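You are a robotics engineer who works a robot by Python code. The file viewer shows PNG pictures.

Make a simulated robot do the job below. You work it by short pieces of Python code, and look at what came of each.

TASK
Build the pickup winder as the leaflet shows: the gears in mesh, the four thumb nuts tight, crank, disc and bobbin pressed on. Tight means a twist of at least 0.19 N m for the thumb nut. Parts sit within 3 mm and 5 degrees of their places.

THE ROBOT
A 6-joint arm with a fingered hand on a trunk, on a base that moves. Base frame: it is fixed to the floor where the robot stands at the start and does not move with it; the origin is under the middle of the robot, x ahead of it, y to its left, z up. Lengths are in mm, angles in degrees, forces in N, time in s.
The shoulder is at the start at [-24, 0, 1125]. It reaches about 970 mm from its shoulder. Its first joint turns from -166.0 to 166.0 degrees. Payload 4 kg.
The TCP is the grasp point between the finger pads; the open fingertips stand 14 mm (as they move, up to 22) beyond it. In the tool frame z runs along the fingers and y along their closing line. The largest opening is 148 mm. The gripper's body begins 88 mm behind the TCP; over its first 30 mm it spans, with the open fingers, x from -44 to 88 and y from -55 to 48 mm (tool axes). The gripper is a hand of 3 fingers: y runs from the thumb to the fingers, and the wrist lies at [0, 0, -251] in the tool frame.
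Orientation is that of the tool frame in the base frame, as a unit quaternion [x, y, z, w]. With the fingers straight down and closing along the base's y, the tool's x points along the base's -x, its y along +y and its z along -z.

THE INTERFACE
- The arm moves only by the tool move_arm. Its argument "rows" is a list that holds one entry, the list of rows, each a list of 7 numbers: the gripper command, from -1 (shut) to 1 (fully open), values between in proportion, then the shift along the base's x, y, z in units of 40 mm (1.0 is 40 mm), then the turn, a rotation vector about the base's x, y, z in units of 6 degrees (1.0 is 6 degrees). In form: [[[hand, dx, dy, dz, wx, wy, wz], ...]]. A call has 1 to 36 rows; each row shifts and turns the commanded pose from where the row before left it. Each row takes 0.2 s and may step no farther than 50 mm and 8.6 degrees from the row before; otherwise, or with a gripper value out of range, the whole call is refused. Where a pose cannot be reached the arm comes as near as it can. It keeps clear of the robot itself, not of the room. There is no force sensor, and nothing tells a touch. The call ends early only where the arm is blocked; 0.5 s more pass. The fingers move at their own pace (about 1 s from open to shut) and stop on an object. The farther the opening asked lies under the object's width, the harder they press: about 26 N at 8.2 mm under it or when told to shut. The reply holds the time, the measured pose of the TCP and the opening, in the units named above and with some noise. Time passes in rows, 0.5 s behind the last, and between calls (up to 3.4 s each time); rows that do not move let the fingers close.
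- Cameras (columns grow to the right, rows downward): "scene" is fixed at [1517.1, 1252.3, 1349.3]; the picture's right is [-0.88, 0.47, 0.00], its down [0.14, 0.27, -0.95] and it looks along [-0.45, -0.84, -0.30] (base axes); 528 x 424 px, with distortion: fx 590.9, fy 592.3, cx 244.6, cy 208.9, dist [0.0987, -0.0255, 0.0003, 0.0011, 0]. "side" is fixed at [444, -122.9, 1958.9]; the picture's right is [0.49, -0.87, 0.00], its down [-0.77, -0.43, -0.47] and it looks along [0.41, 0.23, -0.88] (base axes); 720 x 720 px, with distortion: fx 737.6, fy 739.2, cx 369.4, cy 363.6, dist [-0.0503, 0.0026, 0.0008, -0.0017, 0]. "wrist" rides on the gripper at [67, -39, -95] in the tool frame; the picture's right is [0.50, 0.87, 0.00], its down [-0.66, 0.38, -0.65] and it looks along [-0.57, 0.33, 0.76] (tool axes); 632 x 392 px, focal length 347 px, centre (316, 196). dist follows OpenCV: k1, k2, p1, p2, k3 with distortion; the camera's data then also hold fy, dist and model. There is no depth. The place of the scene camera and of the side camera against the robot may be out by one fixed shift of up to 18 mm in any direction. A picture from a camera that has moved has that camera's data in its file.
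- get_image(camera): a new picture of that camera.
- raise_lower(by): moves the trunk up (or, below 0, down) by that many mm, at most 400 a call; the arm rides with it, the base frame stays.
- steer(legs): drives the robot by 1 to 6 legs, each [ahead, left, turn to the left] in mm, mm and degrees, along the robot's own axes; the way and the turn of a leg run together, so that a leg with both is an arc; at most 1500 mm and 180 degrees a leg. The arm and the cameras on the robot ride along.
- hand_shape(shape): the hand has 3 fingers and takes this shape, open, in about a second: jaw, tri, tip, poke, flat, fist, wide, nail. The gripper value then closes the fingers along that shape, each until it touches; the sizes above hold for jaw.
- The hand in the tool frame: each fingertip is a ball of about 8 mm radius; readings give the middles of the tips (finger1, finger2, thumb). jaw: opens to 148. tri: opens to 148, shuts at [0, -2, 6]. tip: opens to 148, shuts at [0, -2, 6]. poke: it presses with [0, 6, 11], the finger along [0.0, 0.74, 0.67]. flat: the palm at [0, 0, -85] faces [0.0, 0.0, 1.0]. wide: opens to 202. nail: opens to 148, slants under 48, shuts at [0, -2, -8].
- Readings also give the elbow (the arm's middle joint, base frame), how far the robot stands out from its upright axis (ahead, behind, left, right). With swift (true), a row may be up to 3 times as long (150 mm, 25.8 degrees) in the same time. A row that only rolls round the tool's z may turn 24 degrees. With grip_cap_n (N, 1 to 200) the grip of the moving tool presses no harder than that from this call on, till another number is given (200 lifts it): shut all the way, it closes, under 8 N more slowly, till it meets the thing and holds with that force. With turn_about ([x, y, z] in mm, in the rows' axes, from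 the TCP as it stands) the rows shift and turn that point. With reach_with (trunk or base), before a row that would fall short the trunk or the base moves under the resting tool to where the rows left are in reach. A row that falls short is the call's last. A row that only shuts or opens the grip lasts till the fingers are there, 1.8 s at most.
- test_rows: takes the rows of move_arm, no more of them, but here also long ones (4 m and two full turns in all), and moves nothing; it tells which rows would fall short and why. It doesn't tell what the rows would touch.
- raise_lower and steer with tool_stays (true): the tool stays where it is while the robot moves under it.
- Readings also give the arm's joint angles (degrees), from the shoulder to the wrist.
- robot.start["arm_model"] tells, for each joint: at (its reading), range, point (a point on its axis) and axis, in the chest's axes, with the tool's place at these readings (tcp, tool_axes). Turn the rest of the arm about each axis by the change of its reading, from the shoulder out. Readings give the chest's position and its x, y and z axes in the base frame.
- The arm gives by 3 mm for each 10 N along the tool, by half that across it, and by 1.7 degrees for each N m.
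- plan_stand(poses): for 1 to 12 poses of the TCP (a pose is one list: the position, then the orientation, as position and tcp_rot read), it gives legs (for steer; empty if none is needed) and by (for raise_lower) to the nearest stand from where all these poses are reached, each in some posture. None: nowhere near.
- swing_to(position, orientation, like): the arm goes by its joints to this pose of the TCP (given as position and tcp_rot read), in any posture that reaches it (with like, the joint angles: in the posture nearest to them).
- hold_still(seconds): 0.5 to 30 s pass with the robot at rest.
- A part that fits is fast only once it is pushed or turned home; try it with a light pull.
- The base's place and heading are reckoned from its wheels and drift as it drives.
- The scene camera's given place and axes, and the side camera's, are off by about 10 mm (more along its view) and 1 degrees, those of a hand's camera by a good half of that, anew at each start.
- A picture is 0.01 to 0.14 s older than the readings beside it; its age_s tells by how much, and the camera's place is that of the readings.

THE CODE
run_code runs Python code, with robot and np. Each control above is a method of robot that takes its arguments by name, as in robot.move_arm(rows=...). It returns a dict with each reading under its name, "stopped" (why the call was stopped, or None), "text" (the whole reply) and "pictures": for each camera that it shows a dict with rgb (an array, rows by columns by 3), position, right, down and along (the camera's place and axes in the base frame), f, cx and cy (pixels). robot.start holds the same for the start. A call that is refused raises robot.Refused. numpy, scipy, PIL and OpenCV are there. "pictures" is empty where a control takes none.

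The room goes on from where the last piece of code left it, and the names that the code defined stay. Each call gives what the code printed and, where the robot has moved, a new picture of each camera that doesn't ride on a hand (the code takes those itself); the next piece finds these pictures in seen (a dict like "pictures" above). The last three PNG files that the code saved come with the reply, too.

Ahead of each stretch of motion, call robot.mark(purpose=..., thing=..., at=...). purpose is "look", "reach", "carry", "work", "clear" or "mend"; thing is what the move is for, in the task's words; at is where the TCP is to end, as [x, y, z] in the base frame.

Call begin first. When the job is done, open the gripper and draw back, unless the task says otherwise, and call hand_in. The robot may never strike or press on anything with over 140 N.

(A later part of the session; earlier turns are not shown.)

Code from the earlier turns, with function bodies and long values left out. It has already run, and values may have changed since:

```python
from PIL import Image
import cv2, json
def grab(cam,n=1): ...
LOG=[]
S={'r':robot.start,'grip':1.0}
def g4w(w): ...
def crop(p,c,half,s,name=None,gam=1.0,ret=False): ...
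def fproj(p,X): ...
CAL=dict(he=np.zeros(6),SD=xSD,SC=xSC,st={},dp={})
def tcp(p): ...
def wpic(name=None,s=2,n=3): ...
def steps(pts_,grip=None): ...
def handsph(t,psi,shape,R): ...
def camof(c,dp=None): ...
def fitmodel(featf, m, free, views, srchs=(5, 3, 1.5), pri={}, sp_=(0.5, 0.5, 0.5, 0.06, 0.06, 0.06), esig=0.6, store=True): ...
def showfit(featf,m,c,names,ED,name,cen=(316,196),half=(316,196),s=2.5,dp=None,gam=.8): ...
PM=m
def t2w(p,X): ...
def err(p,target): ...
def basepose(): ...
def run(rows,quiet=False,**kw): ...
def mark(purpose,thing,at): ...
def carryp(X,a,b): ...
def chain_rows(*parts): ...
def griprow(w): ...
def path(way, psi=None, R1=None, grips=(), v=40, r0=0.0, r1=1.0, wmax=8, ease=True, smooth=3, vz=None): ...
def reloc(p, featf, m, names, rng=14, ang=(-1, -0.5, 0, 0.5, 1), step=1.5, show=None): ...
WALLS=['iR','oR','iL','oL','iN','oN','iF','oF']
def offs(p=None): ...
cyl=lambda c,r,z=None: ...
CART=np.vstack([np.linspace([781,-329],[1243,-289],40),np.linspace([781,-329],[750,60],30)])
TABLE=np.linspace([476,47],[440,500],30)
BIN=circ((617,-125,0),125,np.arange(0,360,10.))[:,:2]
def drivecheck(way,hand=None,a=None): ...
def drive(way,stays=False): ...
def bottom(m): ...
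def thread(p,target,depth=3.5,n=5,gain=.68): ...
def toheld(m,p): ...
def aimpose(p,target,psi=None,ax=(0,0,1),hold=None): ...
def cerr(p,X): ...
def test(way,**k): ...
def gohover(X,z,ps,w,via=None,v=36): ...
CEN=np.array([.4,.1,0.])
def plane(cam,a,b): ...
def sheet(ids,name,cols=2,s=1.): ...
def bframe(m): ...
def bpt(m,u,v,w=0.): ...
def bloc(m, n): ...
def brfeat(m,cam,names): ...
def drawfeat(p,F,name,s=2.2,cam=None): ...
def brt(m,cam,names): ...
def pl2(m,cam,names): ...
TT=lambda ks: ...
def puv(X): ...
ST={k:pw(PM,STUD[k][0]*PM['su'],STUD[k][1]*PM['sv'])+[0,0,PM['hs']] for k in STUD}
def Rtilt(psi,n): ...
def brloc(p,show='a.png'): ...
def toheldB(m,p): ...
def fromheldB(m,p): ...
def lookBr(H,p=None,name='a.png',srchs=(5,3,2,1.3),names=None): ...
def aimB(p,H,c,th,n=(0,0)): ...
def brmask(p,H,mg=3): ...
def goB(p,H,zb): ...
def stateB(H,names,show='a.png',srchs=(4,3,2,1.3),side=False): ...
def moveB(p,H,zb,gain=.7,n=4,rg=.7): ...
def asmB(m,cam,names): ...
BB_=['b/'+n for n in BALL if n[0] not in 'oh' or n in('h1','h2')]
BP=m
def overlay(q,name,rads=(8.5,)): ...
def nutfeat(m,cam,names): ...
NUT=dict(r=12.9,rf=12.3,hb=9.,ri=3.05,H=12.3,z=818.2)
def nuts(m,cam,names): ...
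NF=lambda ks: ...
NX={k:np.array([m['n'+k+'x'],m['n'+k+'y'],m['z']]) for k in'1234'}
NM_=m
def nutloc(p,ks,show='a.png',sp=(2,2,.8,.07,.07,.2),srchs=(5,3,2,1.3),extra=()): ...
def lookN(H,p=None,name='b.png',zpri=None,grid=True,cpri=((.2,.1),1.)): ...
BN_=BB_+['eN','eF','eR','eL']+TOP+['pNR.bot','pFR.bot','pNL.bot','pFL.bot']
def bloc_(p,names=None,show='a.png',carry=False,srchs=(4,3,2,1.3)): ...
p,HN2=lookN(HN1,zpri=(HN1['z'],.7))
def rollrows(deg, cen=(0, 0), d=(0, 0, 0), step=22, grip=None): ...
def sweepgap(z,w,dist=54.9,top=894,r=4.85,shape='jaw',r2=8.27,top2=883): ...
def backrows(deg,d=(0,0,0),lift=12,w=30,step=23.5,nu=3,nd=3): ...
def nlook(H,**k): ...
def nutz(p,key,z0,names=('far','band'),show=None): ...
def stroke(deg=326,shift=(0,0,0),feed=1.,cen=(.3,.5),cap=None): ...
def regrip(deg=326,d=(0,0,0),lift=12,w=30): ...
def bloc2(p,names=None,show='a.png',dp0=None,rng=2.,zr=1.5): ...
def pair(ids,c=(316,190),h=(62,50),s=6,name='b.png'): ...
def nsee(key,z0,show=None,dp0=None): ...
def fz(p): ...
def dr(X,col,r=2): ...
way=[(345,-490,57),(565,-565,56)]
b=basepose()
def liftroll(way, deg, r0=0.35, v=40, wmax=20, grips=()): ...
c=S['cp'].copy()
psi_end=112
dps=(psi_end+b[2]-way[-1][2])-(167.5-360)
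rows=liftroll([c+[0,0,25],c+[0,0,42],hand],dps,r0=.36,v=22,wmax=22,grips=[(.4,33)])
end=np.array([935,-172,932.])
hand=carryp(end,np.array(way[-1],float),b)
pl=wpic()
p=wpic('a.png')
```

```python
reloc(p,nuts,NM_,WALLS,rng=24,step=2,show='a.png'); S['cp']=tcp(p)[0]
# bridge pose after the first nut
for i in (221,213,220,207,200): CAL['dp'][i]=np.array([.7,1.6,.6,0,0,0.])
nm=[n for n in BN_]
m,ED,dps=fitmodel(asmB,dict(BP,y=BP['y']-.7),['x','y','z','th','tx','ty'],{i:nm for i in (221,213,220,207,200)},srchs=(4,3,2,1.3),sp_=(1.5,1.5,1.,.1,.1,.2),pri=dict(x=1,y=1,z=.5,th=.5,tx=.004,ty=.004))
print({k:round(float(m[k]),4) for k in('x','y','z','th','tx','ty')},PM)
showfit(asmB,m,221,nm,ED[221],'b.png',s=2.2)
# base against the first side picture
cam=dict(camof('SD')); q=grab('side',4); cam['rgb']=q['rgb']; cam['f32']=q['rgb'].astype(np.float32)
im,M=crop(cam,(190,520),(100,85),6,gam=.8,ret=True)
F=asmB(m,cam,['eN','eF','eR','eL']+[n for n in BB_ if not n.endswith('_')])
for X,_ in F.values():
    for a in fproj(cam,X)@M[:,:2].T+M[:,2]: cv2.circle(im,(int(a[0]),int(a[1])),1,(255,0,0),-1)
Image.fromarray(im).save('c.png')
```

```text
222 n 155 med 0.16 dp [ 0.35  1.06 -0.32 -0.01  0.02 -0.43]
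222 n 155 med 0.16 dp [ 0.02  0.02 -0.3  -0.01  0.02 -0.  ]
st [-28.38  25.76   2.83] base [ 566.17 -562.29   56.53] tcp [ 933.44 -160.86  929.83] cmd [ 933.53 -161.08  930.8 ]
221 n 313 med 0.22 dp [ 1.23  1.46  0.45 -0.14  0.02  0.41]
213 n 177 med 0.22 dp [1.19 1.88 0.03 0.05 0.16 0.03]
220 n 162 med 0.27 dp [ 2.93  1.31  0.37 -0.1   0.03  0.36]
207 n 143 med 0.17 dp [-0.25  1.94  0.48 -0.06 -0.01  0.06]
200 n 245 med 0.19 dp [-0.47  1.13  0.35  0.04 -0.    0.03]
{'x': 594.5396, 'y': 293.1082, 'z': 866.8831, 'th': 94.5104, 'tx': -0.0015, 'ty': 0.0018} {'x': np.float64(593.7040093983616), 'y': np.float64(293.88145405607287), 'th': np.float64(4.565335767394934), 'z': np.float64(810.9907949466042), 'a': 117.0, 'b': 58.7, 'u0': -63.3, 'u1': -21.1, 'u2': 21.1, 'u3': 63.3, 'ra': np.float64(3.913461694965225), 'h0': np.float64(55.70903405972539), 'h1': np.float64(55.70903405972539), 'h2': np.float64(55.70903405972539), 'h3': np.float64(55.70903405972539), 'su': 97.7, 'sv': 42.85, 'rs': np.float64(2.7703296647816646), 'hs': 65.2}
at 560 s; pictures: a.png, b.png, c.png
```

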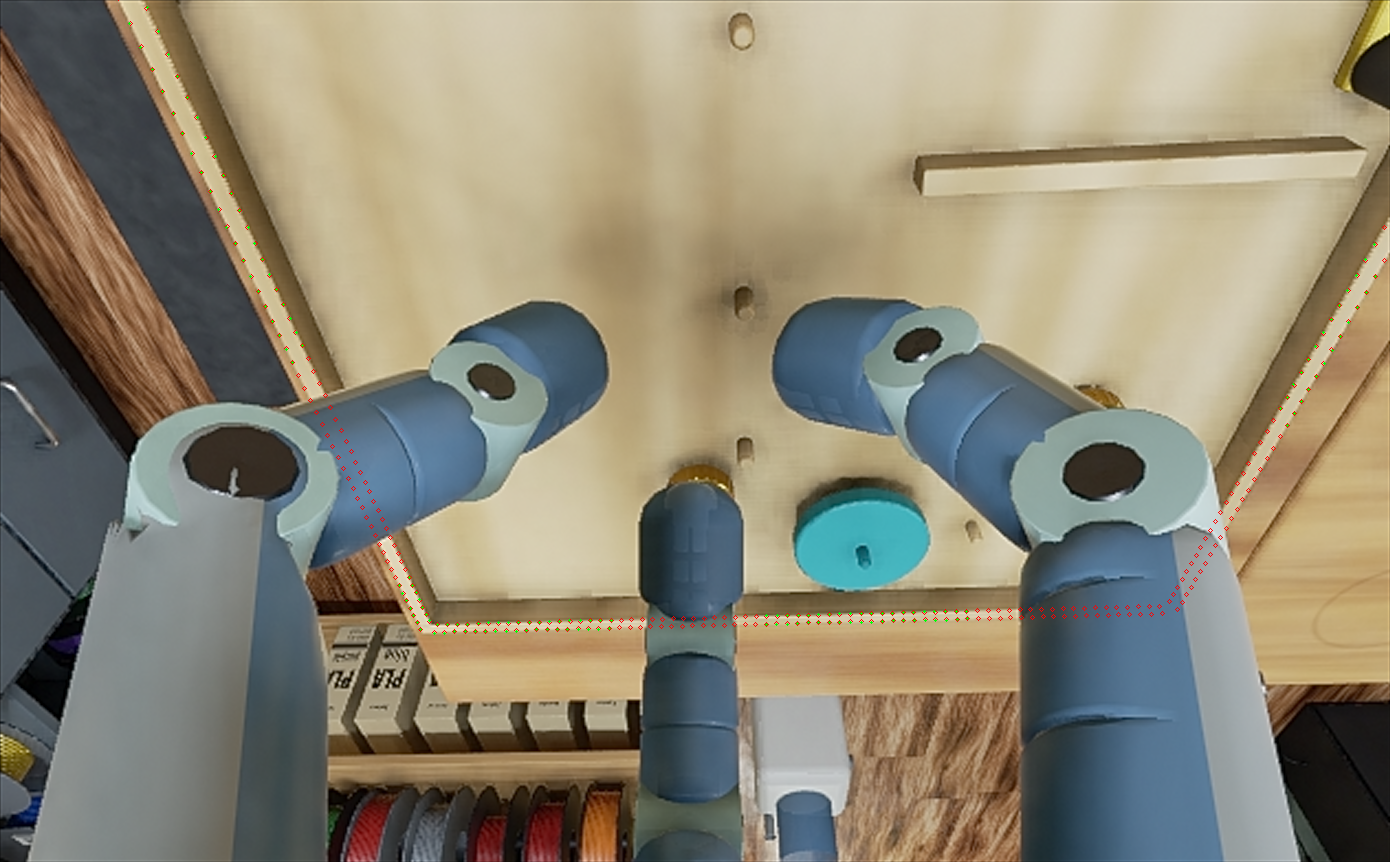

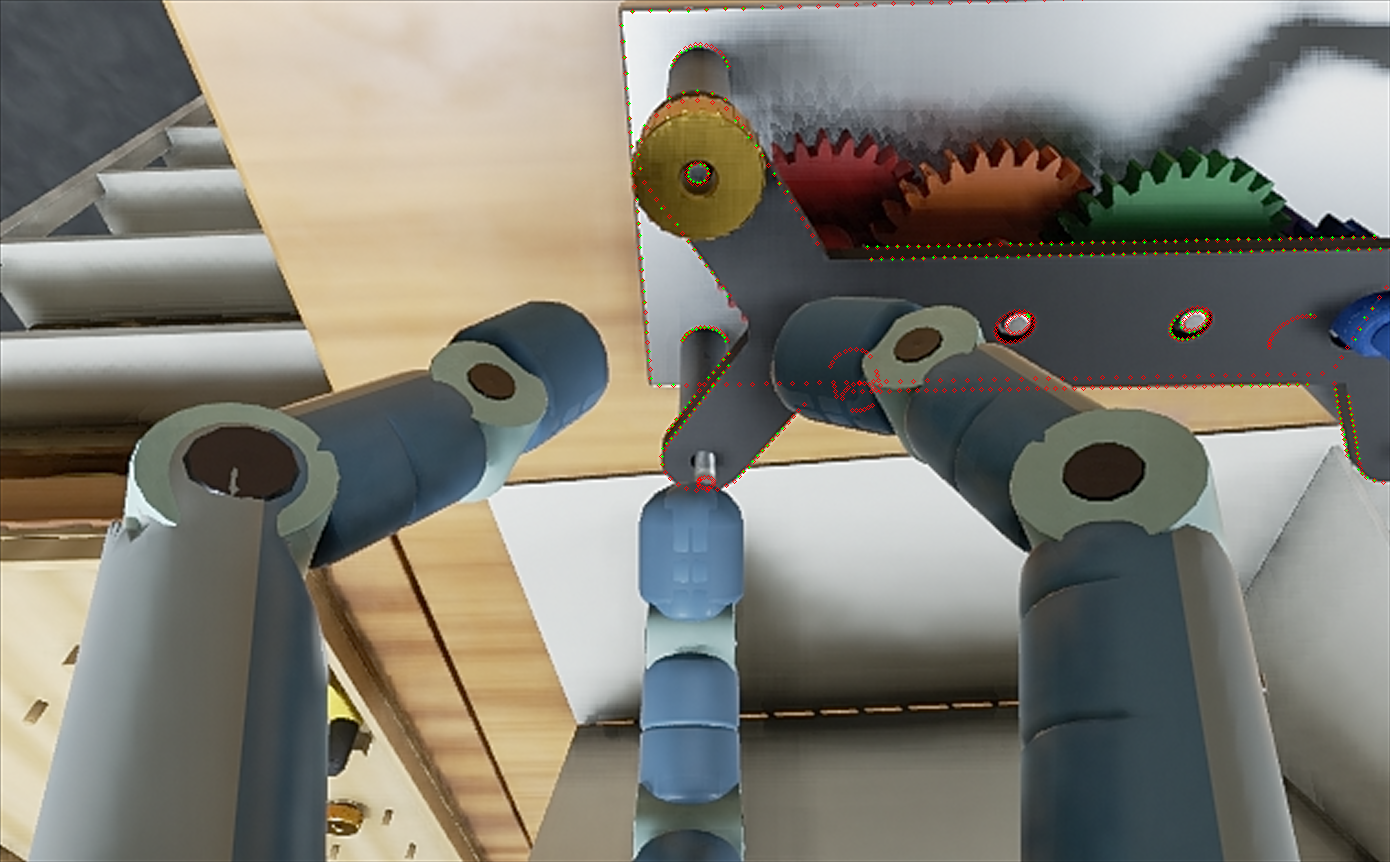

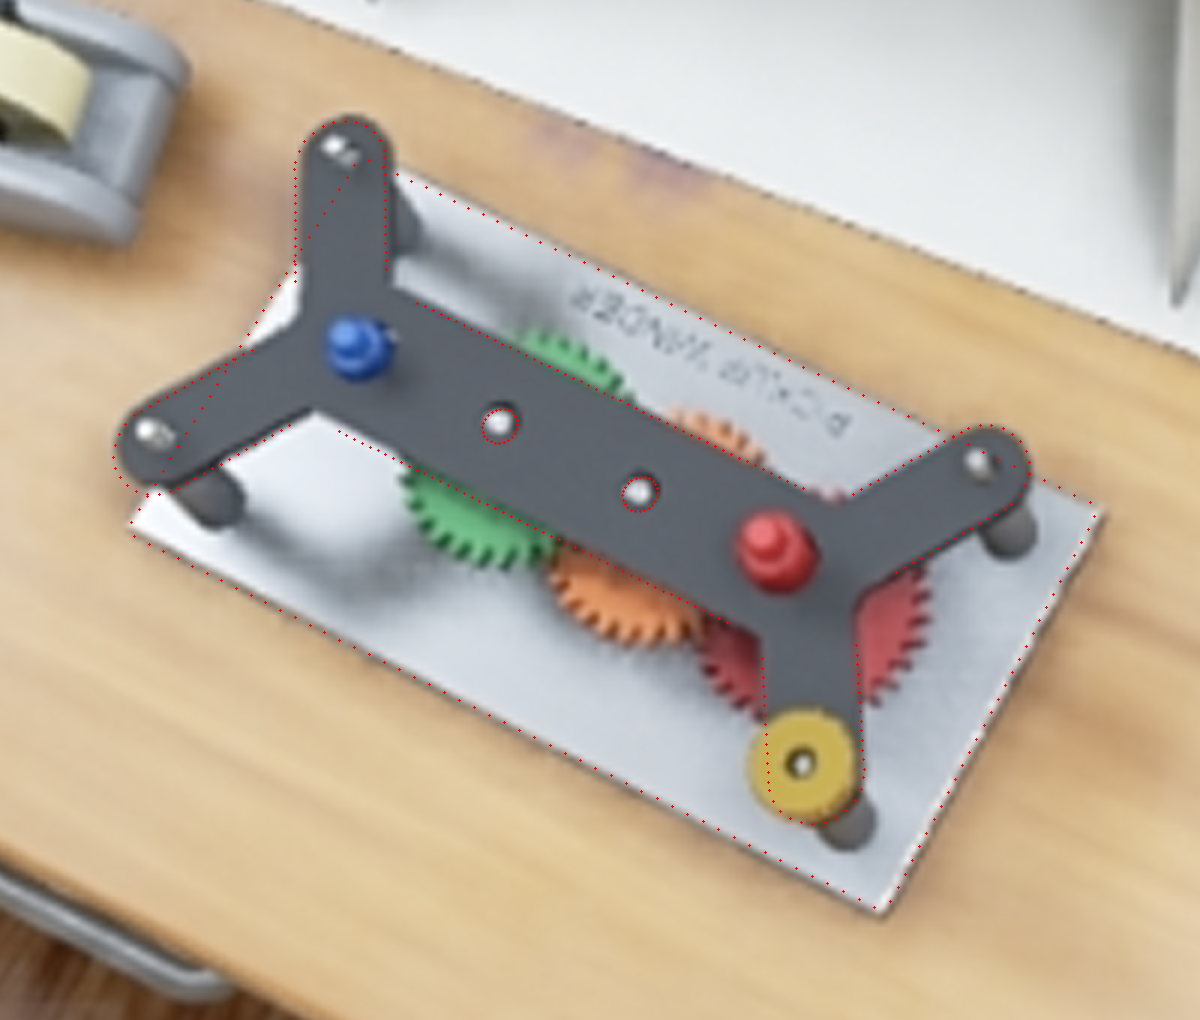

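```python
BP0=dict(BP); BP.update({k:m[k] for k in('x','y','z','th')})
print(CEN)
test([[NX['2'][0],NX['2'][1],820]],psi=35)
gohover(NX['2'],840,35,32.6)
p=wpic(); nutloc(p,'234'); e=cerr(p,NX['2'])
```

```text
[0.4 0.1 0. ]
every row is in reach
fingertips at the last pose, as now bent (base frame): [[1001.0, -138.0, 815.0], [1037.0, -116.0, 815.0], [1038.0, -157.0, 815.0]]
t 562.7 pos [1025.8, -136.1, 839.7] yaw/tilt [32.27  0.11  0.03] w 33.2 j [9.4, 56.7, 0.0, 60.0, 1.7, 55.7, -78.7] base [566.0, -577.3, 53.7]  
pic 223 tcp [1003.61  -99.31  840.82] cmd [1003.37 -100.37  840.  ]
223 n 234 med 0.32 dp [ 0.63 -1.27 -0.64  0.01  0.04  0.08]
tcp [1004.13 -100.48  840.16] off [ 0.75 -0.1   0.16] psi 35.09
centre error [-0.75  0.1 ]
at 563 s; pictures: scene, side, a.png
```

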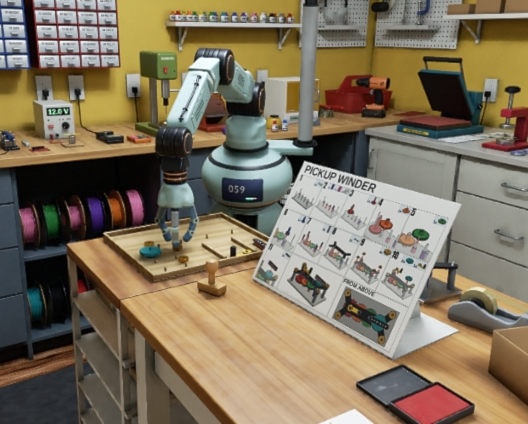

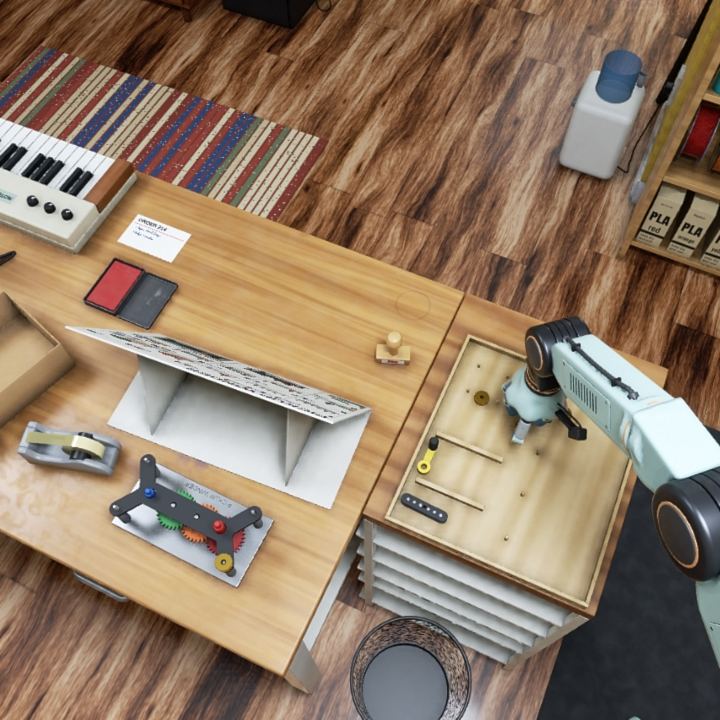

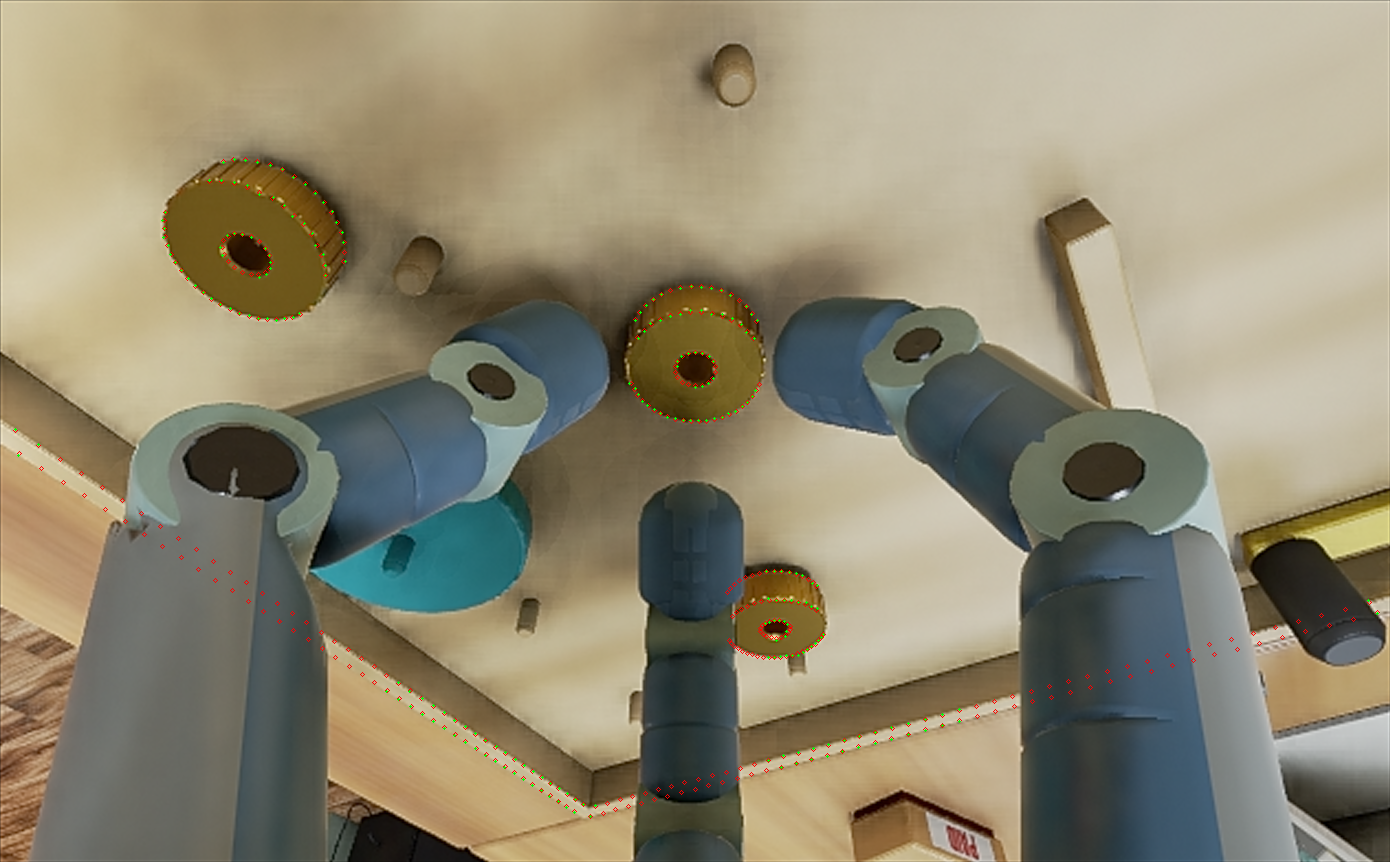

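```python
def picknut(p,k,zt=820.9):
    e=np.array(NX[k])-t2w(p,CEN); c=S['cp']+[e[0]*.7,e[1]*.7,0]; D=tcp(p)[0][2]-zt
    run(steps([c-[0,0,D*s] for s in (.3,.65,.9,1.)])); q=wpic(); nutloc(q,k,show='a.png'); cerr(q,NX[k]); return q
p=picknut(p,'2')
```

```text
t 563.8 pos [1026.1, -137.2, 820.8] yaw/tilt [32.16  0.08  0.14] w 33.2 j [9.5, 58.6, 0.0, 59.7, 1.8, 54.2, -78.8] base [566.0, -577.3, 53.7]  
pic 224 tcp [1004.09 -100.55  820.83] cmd [1002.85 -100.3   820.74]
224 n 97 med 0.34 dp [ 0.13 -0.82 -0.29 -0.    0.01 -0.03]
tcp [1004.29 -101.4   820.54] off [ 1.44 -1.09 -0.2 ] psi 34.95
centre error [-0.92  1.02]
at 564 s; pictures: scene, side, a.png
```

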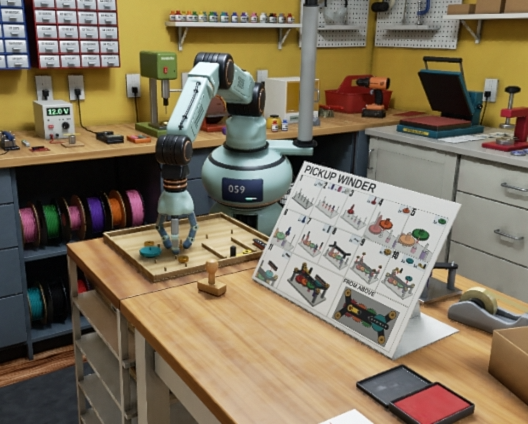

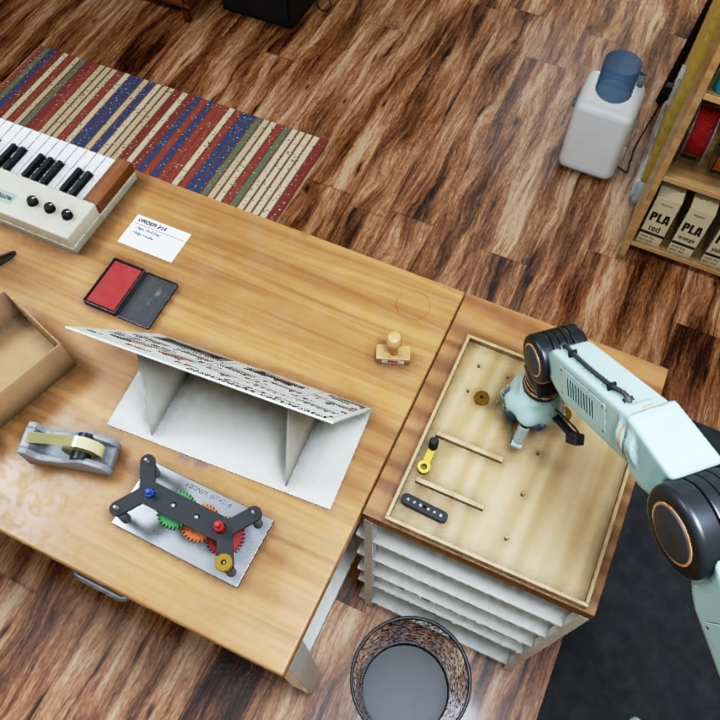

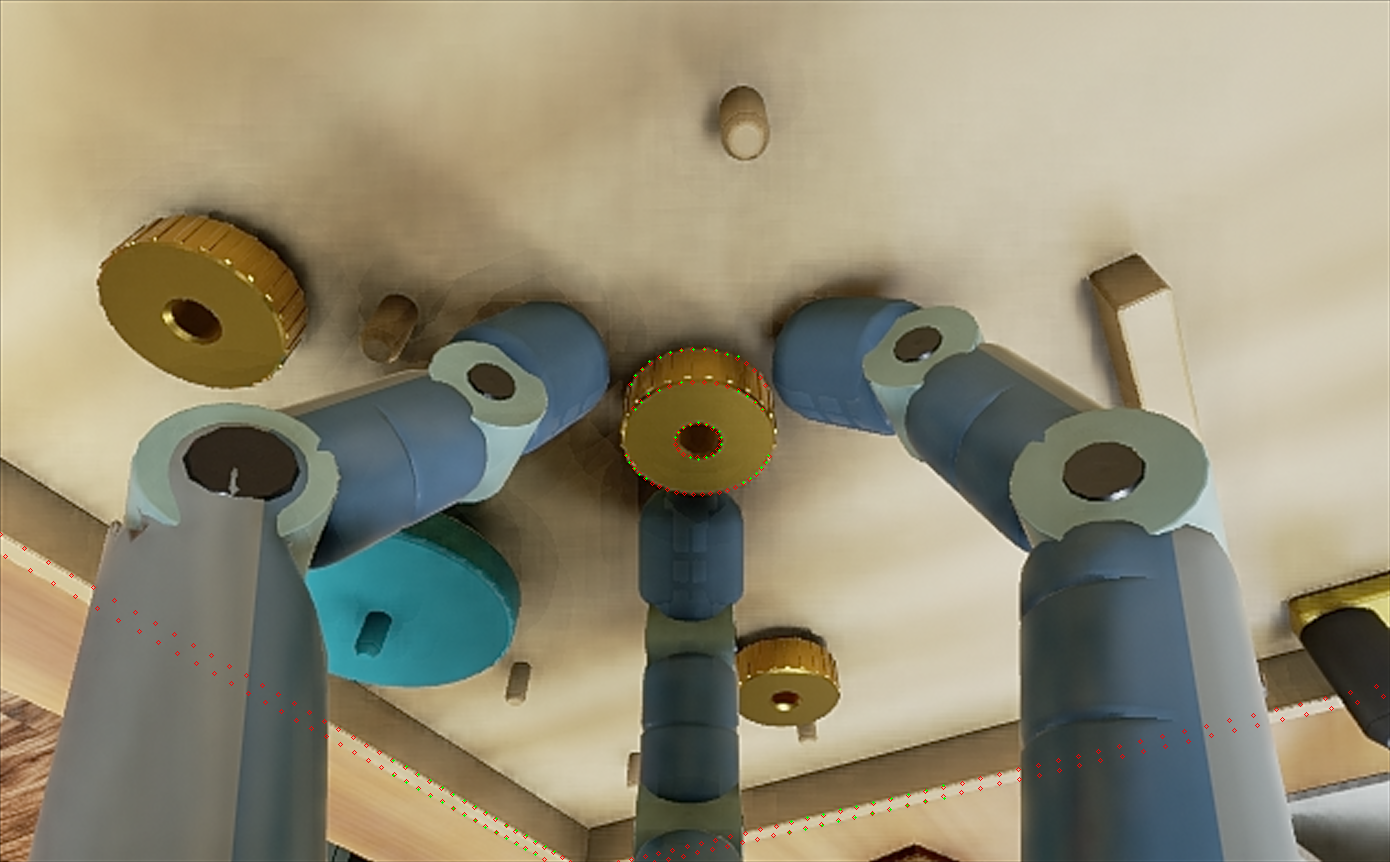

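```python
run(griprow(None),grip_cap_n=12)
q=wpic(); H0n=toheld(dict(NUT,x=NX['2'][0],y=NX['2'][1],ba=35),p)
wayB=[(350,-490,57),(236,-248,56.5)]; endB=np.array([612,168,925.]); b=basepose(); hand=carryp(endB,np.array(wayB[-1],float),b); print(hand); drivecheck(wayB,hand=hand)
mark('carry','thumb nut',[644.2,199.9,886])
c=S['cp'].copy()
run(chain_rows(lambda:steps([c+[0,0,5],c+[0,0,13]]),lambda:path([c+[0,0,45],hand],psi=85,v=36,r0=.1)))
p,Hn=lookN(dict(HN2,x=0,y=.5,tx=0,ty=0))
```

```text
t 565.1 pos [1026.7, -138.0, 821.0] yaw/tilt [32.16  0.08  0.14] w 23.3 j [9.4, 58.6, 0.0, 59.7, 1.7, 54.1, -78.7] base [566.0, -577.3, 53.7]  
pic 225 tcp [1004.   -100.53  820.37] cmd [1002.85 -100.3   820.74]
[ 942.18 -146.2   925.  ]
legs [[-58.0, 221.0, 0.0], [140.0, 228.0, -0.0]] box gaps bin/cart/table [[21, 66, 212], [-61, 70, 124]] round cart 330 | hand-leaflet 117 hand ends [612. 168. 925.] min y -562
t 567.7 pos [959.6, -182.0, 925.8] yaw/tilt [81.97  0.17  0.15] w 23.0 j [8.1, 37.3, 0.0, 84.3, 1.7, 51.0, -127.4] base [566.0, -577.3, 53.7]  
pic 226 tcp [ 939.7  -147.27  925.78] cmd [ 942.18 -146.2   925.  ]
held {'x': 0.74, 'y': 1.25, 'z': -1.533, 'tx': 0.001, 'ty': 0.004} n 54 med 0.14
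bottom [  0.76   1.3  -14.22] lean [ 0.45 -0.21] psi 84.86 [[16.9, 8.8, 4.8], [-14.0, 8.8, 4.9], [0.6, -17.0, 5.2]]
at 568 s; pictures: scene, side, b.png
```

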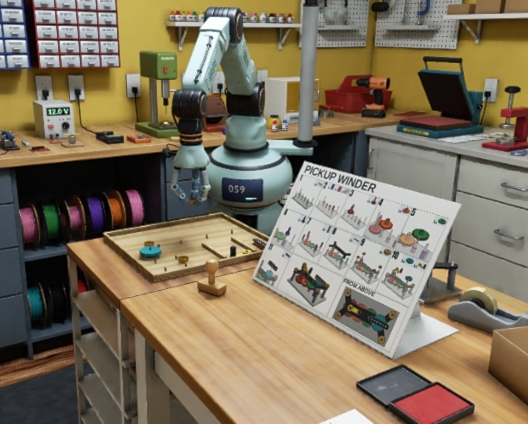

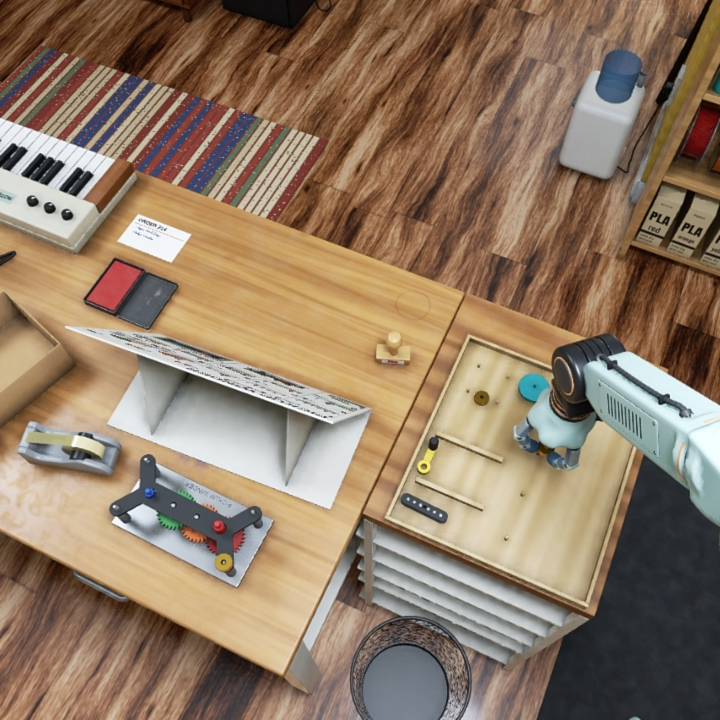

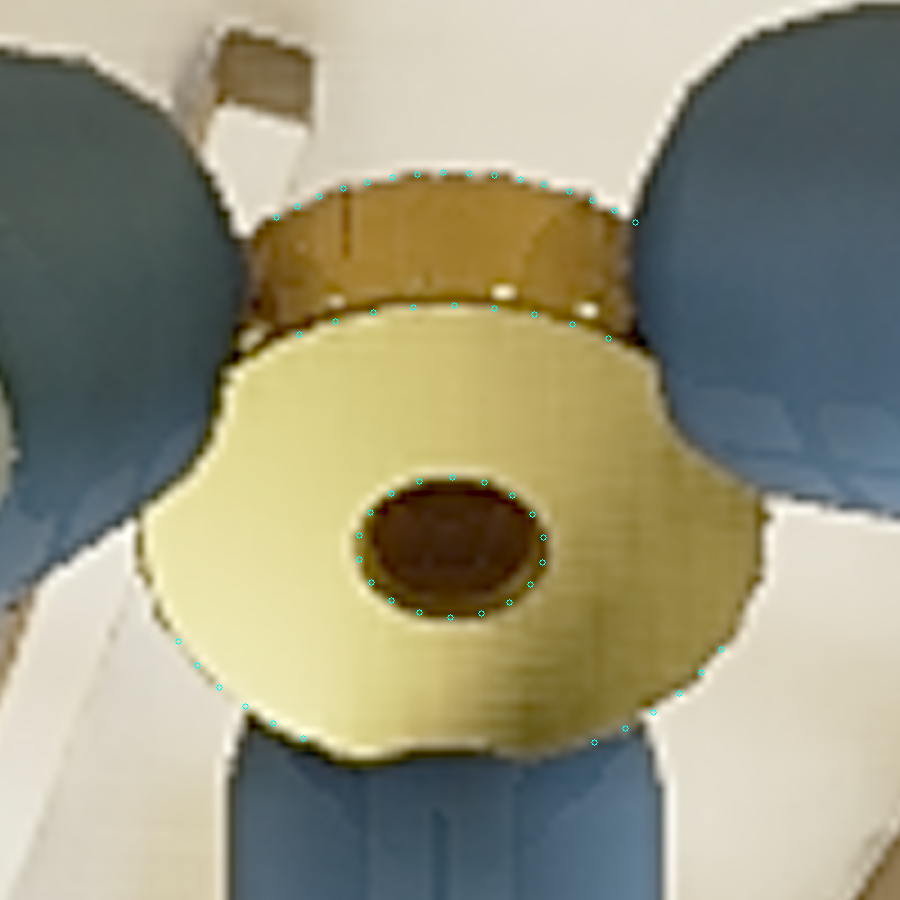

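```python
drive(wayB); p=wpic()
reloc(p,asmB,{},BN_,rng=24,step=2,show='a.png'); S['cp']=tcp(p)[0]
p,Hn=lookN(Hn,p,grid=False); HOLD=bottom(Hn)
```

```text
legs [[-58.0, 221.0, 0.0], [140.0, 228.0, -0.0]] box gaps bin/cart/table [[21, 66, 212], [-61, 70, 124]] round cart 330 | hand-leaflet 117 hand ends [612. 168. 925.] min y -562
t 572.6 pos [641.8, 148.0, 925.0] yaw/tilt [81.89  0.18  0.31] w 23.0 j [8.1, 37.4, 0.0, 84.1, 1.7, 51.1, -127.3] base [251.8, -247.0, 53.8]  
base [ 236.27 -247.98   56.63] cp [606.31 165.78 925.  ] psi cmd [84.71 -0.    0.  ]
pic 227 tcp [605.74 166.43 925.19] cmd [606.31 165.78 925.  ]
227 n 319 med 0.36 dp [ 1.64  1.17 -0.62 -0.03  0.02  0.6 ]
227 n 308 med 0.33 dp [ 0.06 -0.01 -0.59 -0.04  0.02  0.01]
st [-26.05  26.39   3.43] base [ 241.49 -252.93   57.23] tcp [606.62 165.24 924.57] cmd [607.18 164.67 925.  ]
held {'x': 0.305, 'y': 0.891, 'z': -0.743, 'tx': 0.001, 'ty': -0.005} n 53 med 0.20
bottom [  0.32   0.83 -13.43] lean [ 0.06 -0.11] psi 85.33 [[15.7, 9.2, 4.8], [-14.0, 8.8, 4.9], [0.6, -17.0, 5.2]]
at 573 s; pictures: scene, side, a.png, b.png
```

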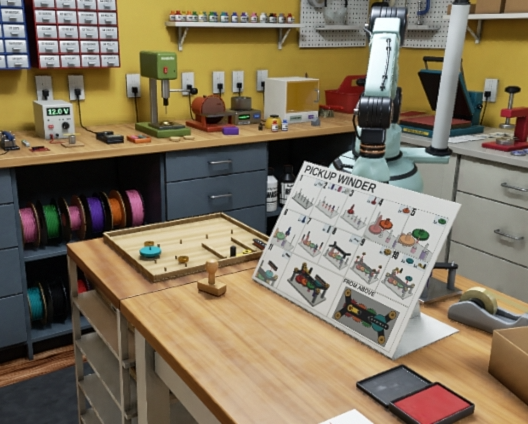

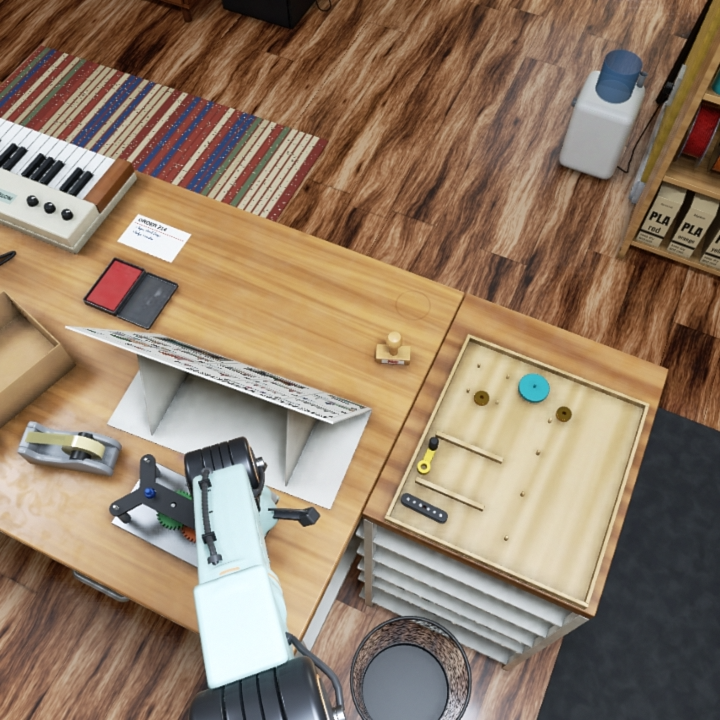

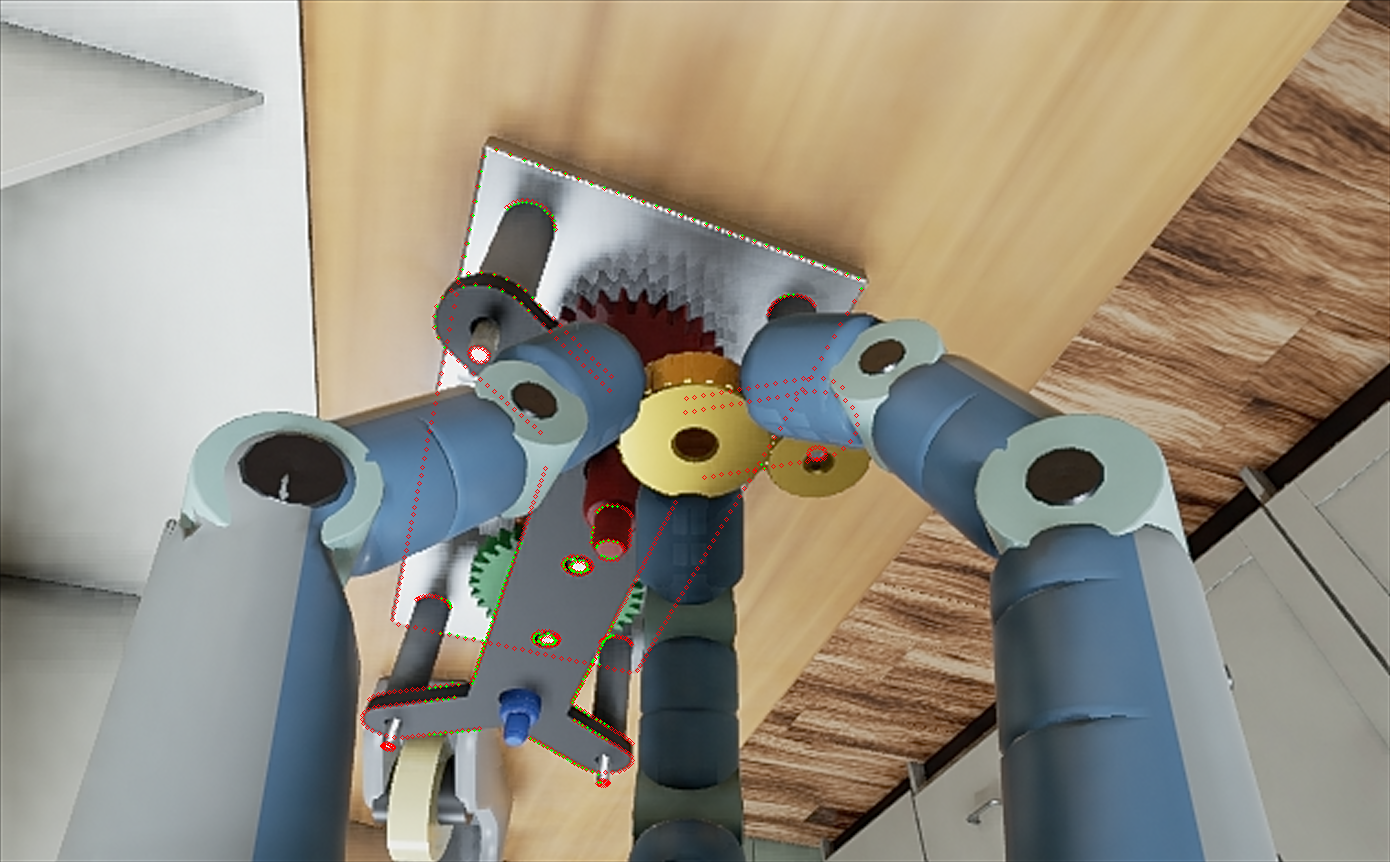

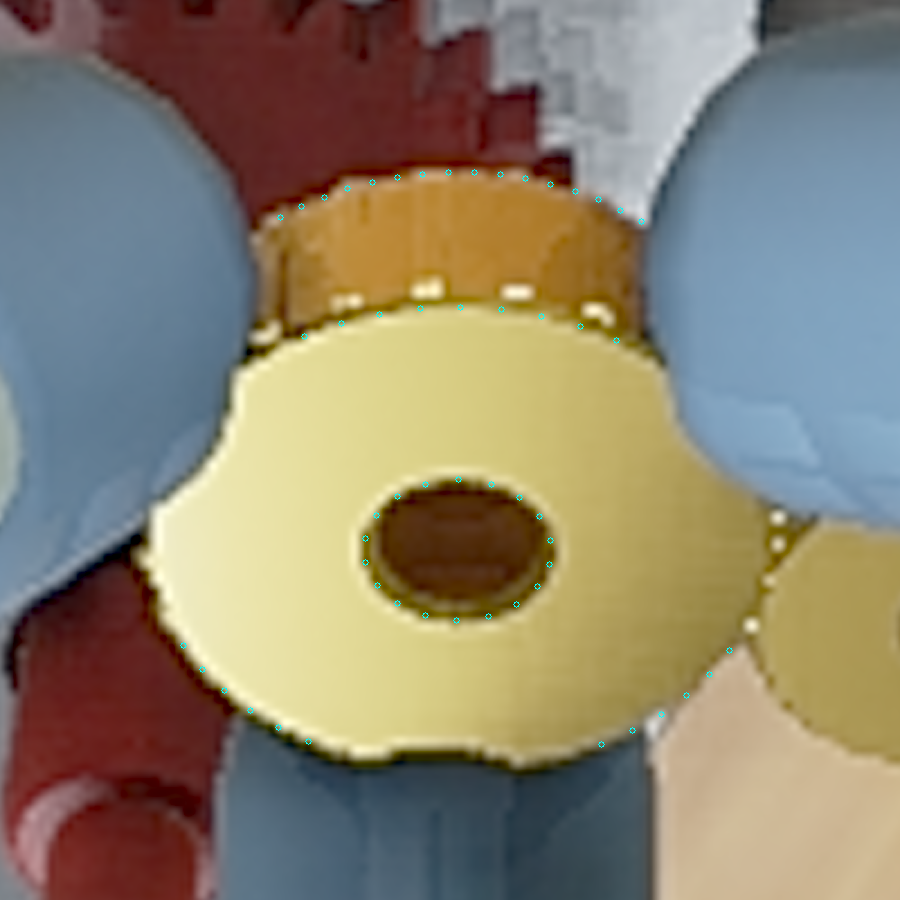

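```python
p,Hn=lookN(dict(Hn,z=-1.4),p,grid=False,zpri=(-1.4,.3),name=None); HOLD=bottom(Hn)
pin=[cyl(np.array([598.95,230.5,894.]),4.85),cyl(np.array([598.95,230.5,883.]),8.27)]
def pingap(X,z,ps,w):
    sp=handsph([X[0],X[1],z],ps,'jaw',w/2+8); m=1e9
    for r,top in((4.85,894),(8.27,883)):
        dh=np.hypot(sp[:,0]-598.95,sp[:,1]-230.5)-r; dv=sp[:,2]-top
        m=min(m,(np.where((dh<0)&(dv<0),np.maximum(dh,dv),np.hypot(np.maximum(dh,0),np.maximum(dv,0)))-sp[:,3]).min())
    return round(float(m),1)
print([(ps,pingap(ST['FR'],882,ps,30)) for ps in range(90,135,4)])
T,R1=aimpose(p,ST['FR']+[0,0,6],psi=121.5); print(T)
run(path([T+[-8,-8,26],T+[0,0,10],T],R1=R1,v=22,r1=.8))
p=wpic(); bloc2(p,dp0=np.zeros(6),rng=3); p,Hn=lookN(Hn,p,grid=False,zpri=(-1.4,.3)); HOLD=bottom(Hn); e=err(p,ST['FR'])
```

```text
held {'x': 0.624, 'y': 1.049, 'z': -1.179, 'tx': 0.006, 'ty': -0.004} n 52 med 0.23
bottom [  0.71   1.   -13.87] lean [ 0.08 -0.43] psi 85.33 [[15.7, 9.2, 4.8], [-14.0, 8.8, 4.9], [0.6, -17.0, 5.2]]
[(90, 10.1), (94, 8.0), (98, 6.0), (102, 3.8), (106, 2.0), (110, 0.7), (114, 0.0), (118, 0.1), (122, 0.7), (126, 2.1), (130, 3.9), (134, 6.1)]
[645.41 199.82 896.06]
t 574.5 pos [680.8, 182.8, 896.2] yaw/tilt [118.15   0.14  -0.22] w 23.4 j [8.5, 47.2, 0.0, 69.8, 1.4, 55.2, -163.6] base [251.7, -246.7, 53.8]  
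pic 228 tcp [644.12 202.11 896.21] cmd [645.41 199.82 896.06]
228 n 224 med 0.21 dp [ 1.25 -0.61 -0.46 -0.04  0.11  0.06]
held {'x': 0.877, 'y': 0.948, 'z': -1.24, 'tx': 0.015, 'ty': 0.027} n 51 med 0.31
bottom [  1.07   1.29 -13.93] lean [ 1.73 -0.07] psi 121.59 [[15.7, 10.1, 5.0], [-15.9, 7.6, 5.3], [0.6, -17.0, 5.2]]
tcp [645.18 201.42 895.85] to go [ 0.66 -1.78 -5.73]
at 574 s; pictures: scene, side, a.png, b.png
```

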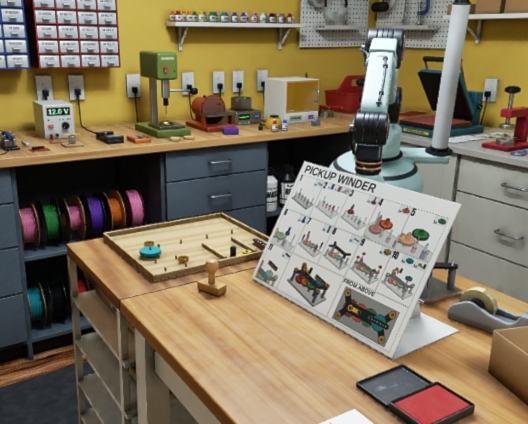

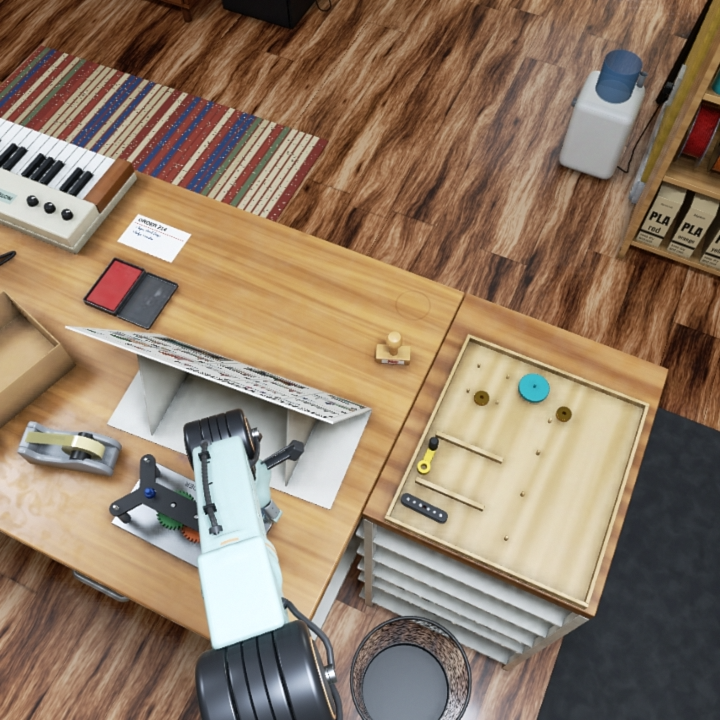

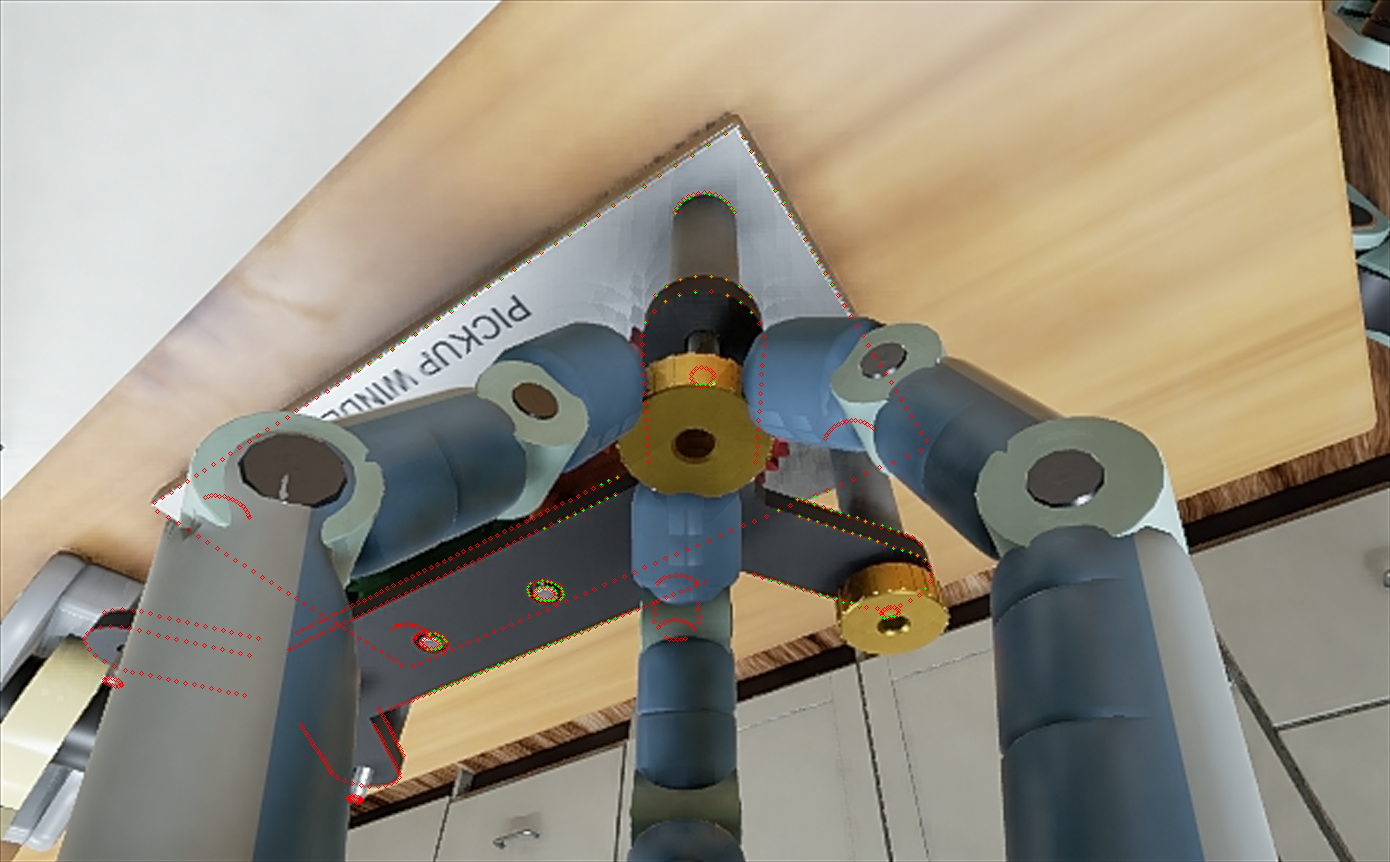

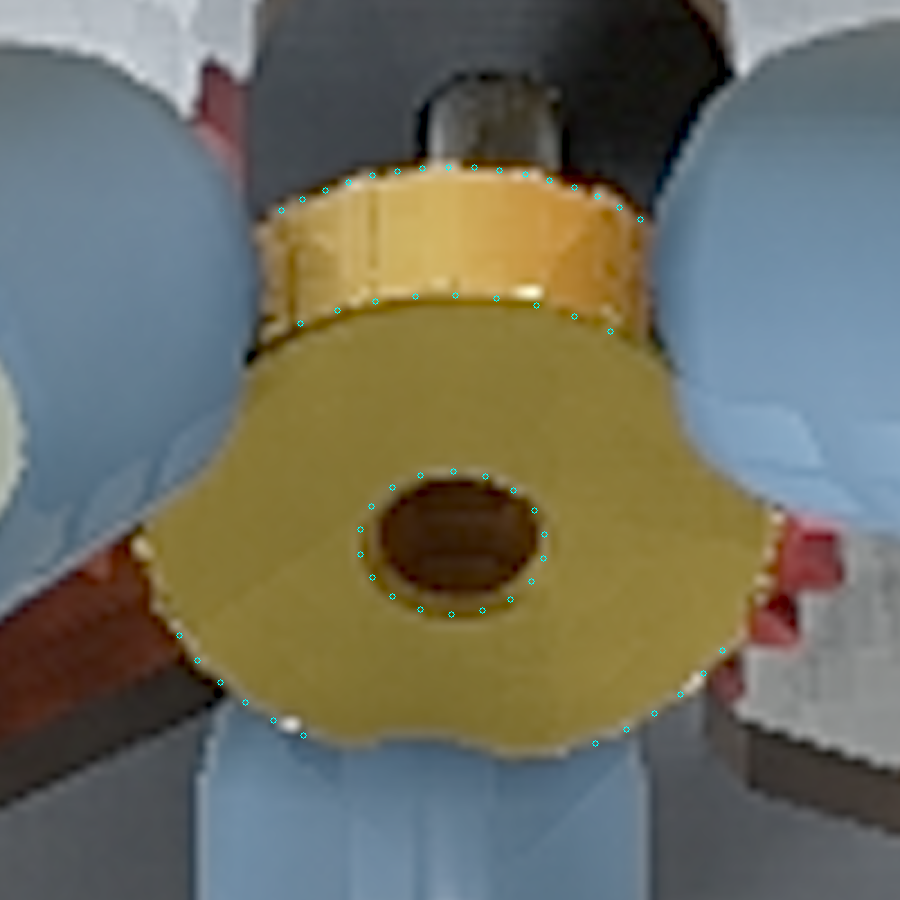

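```python
HOLD=np.array([.85,1.05,-13.95]); thread(p,ST['FR'],depth=5.,n=5)
p=wpic(); bloc2(p); p,Hn=lookN(Hn,p,grid=False,zpri=(-1.4,.4)); HOLD=bottom(Hn); e=err(p,ST['FR']); print(offs(p)); nutz(p,'FR',884,('farh','band'))
```

```text
t 575.8 pos [682.9, 182.3, 886.4] yaw/tilt [118.15   0.14  -0.22] w 23.0 j [8.7, 47.9, 0.0, 70.1, 1.5, 54.2, -163.7] base [251.7, -246.7, 53.8]  
pic 229 tcp [645.39 200.7  886.55] cmd [645.64 198.65 885.35]
229 n 241 med 0.19 dp [ 0.65 -0.53 -0.63 -0.01  0.12  0.07]
held {'x': 0.205, 'y': 1.186, 'z': -1.18, 'tx': 0.064, 'ty': -0.001} n 51 med 0.32
bottom [  1.02   1.18 -13.87] lean [ 1.87 -3.35] psi 121.53 [[17.1, 9.0, 6.6], [-14.7, 8.8, 4.8], [0.6, -17.0, 5.2]]
tcp [645.81 200.1  886.06] to go [-0.09 -0.5   4.  ]
[0.17 1.45 0.71]
fit {'x': 644.31, 'y': 199.7, 'z': 884.48} n 27 med 0.38
at 576 s; pictures: scene, side, a.png, b.png
```

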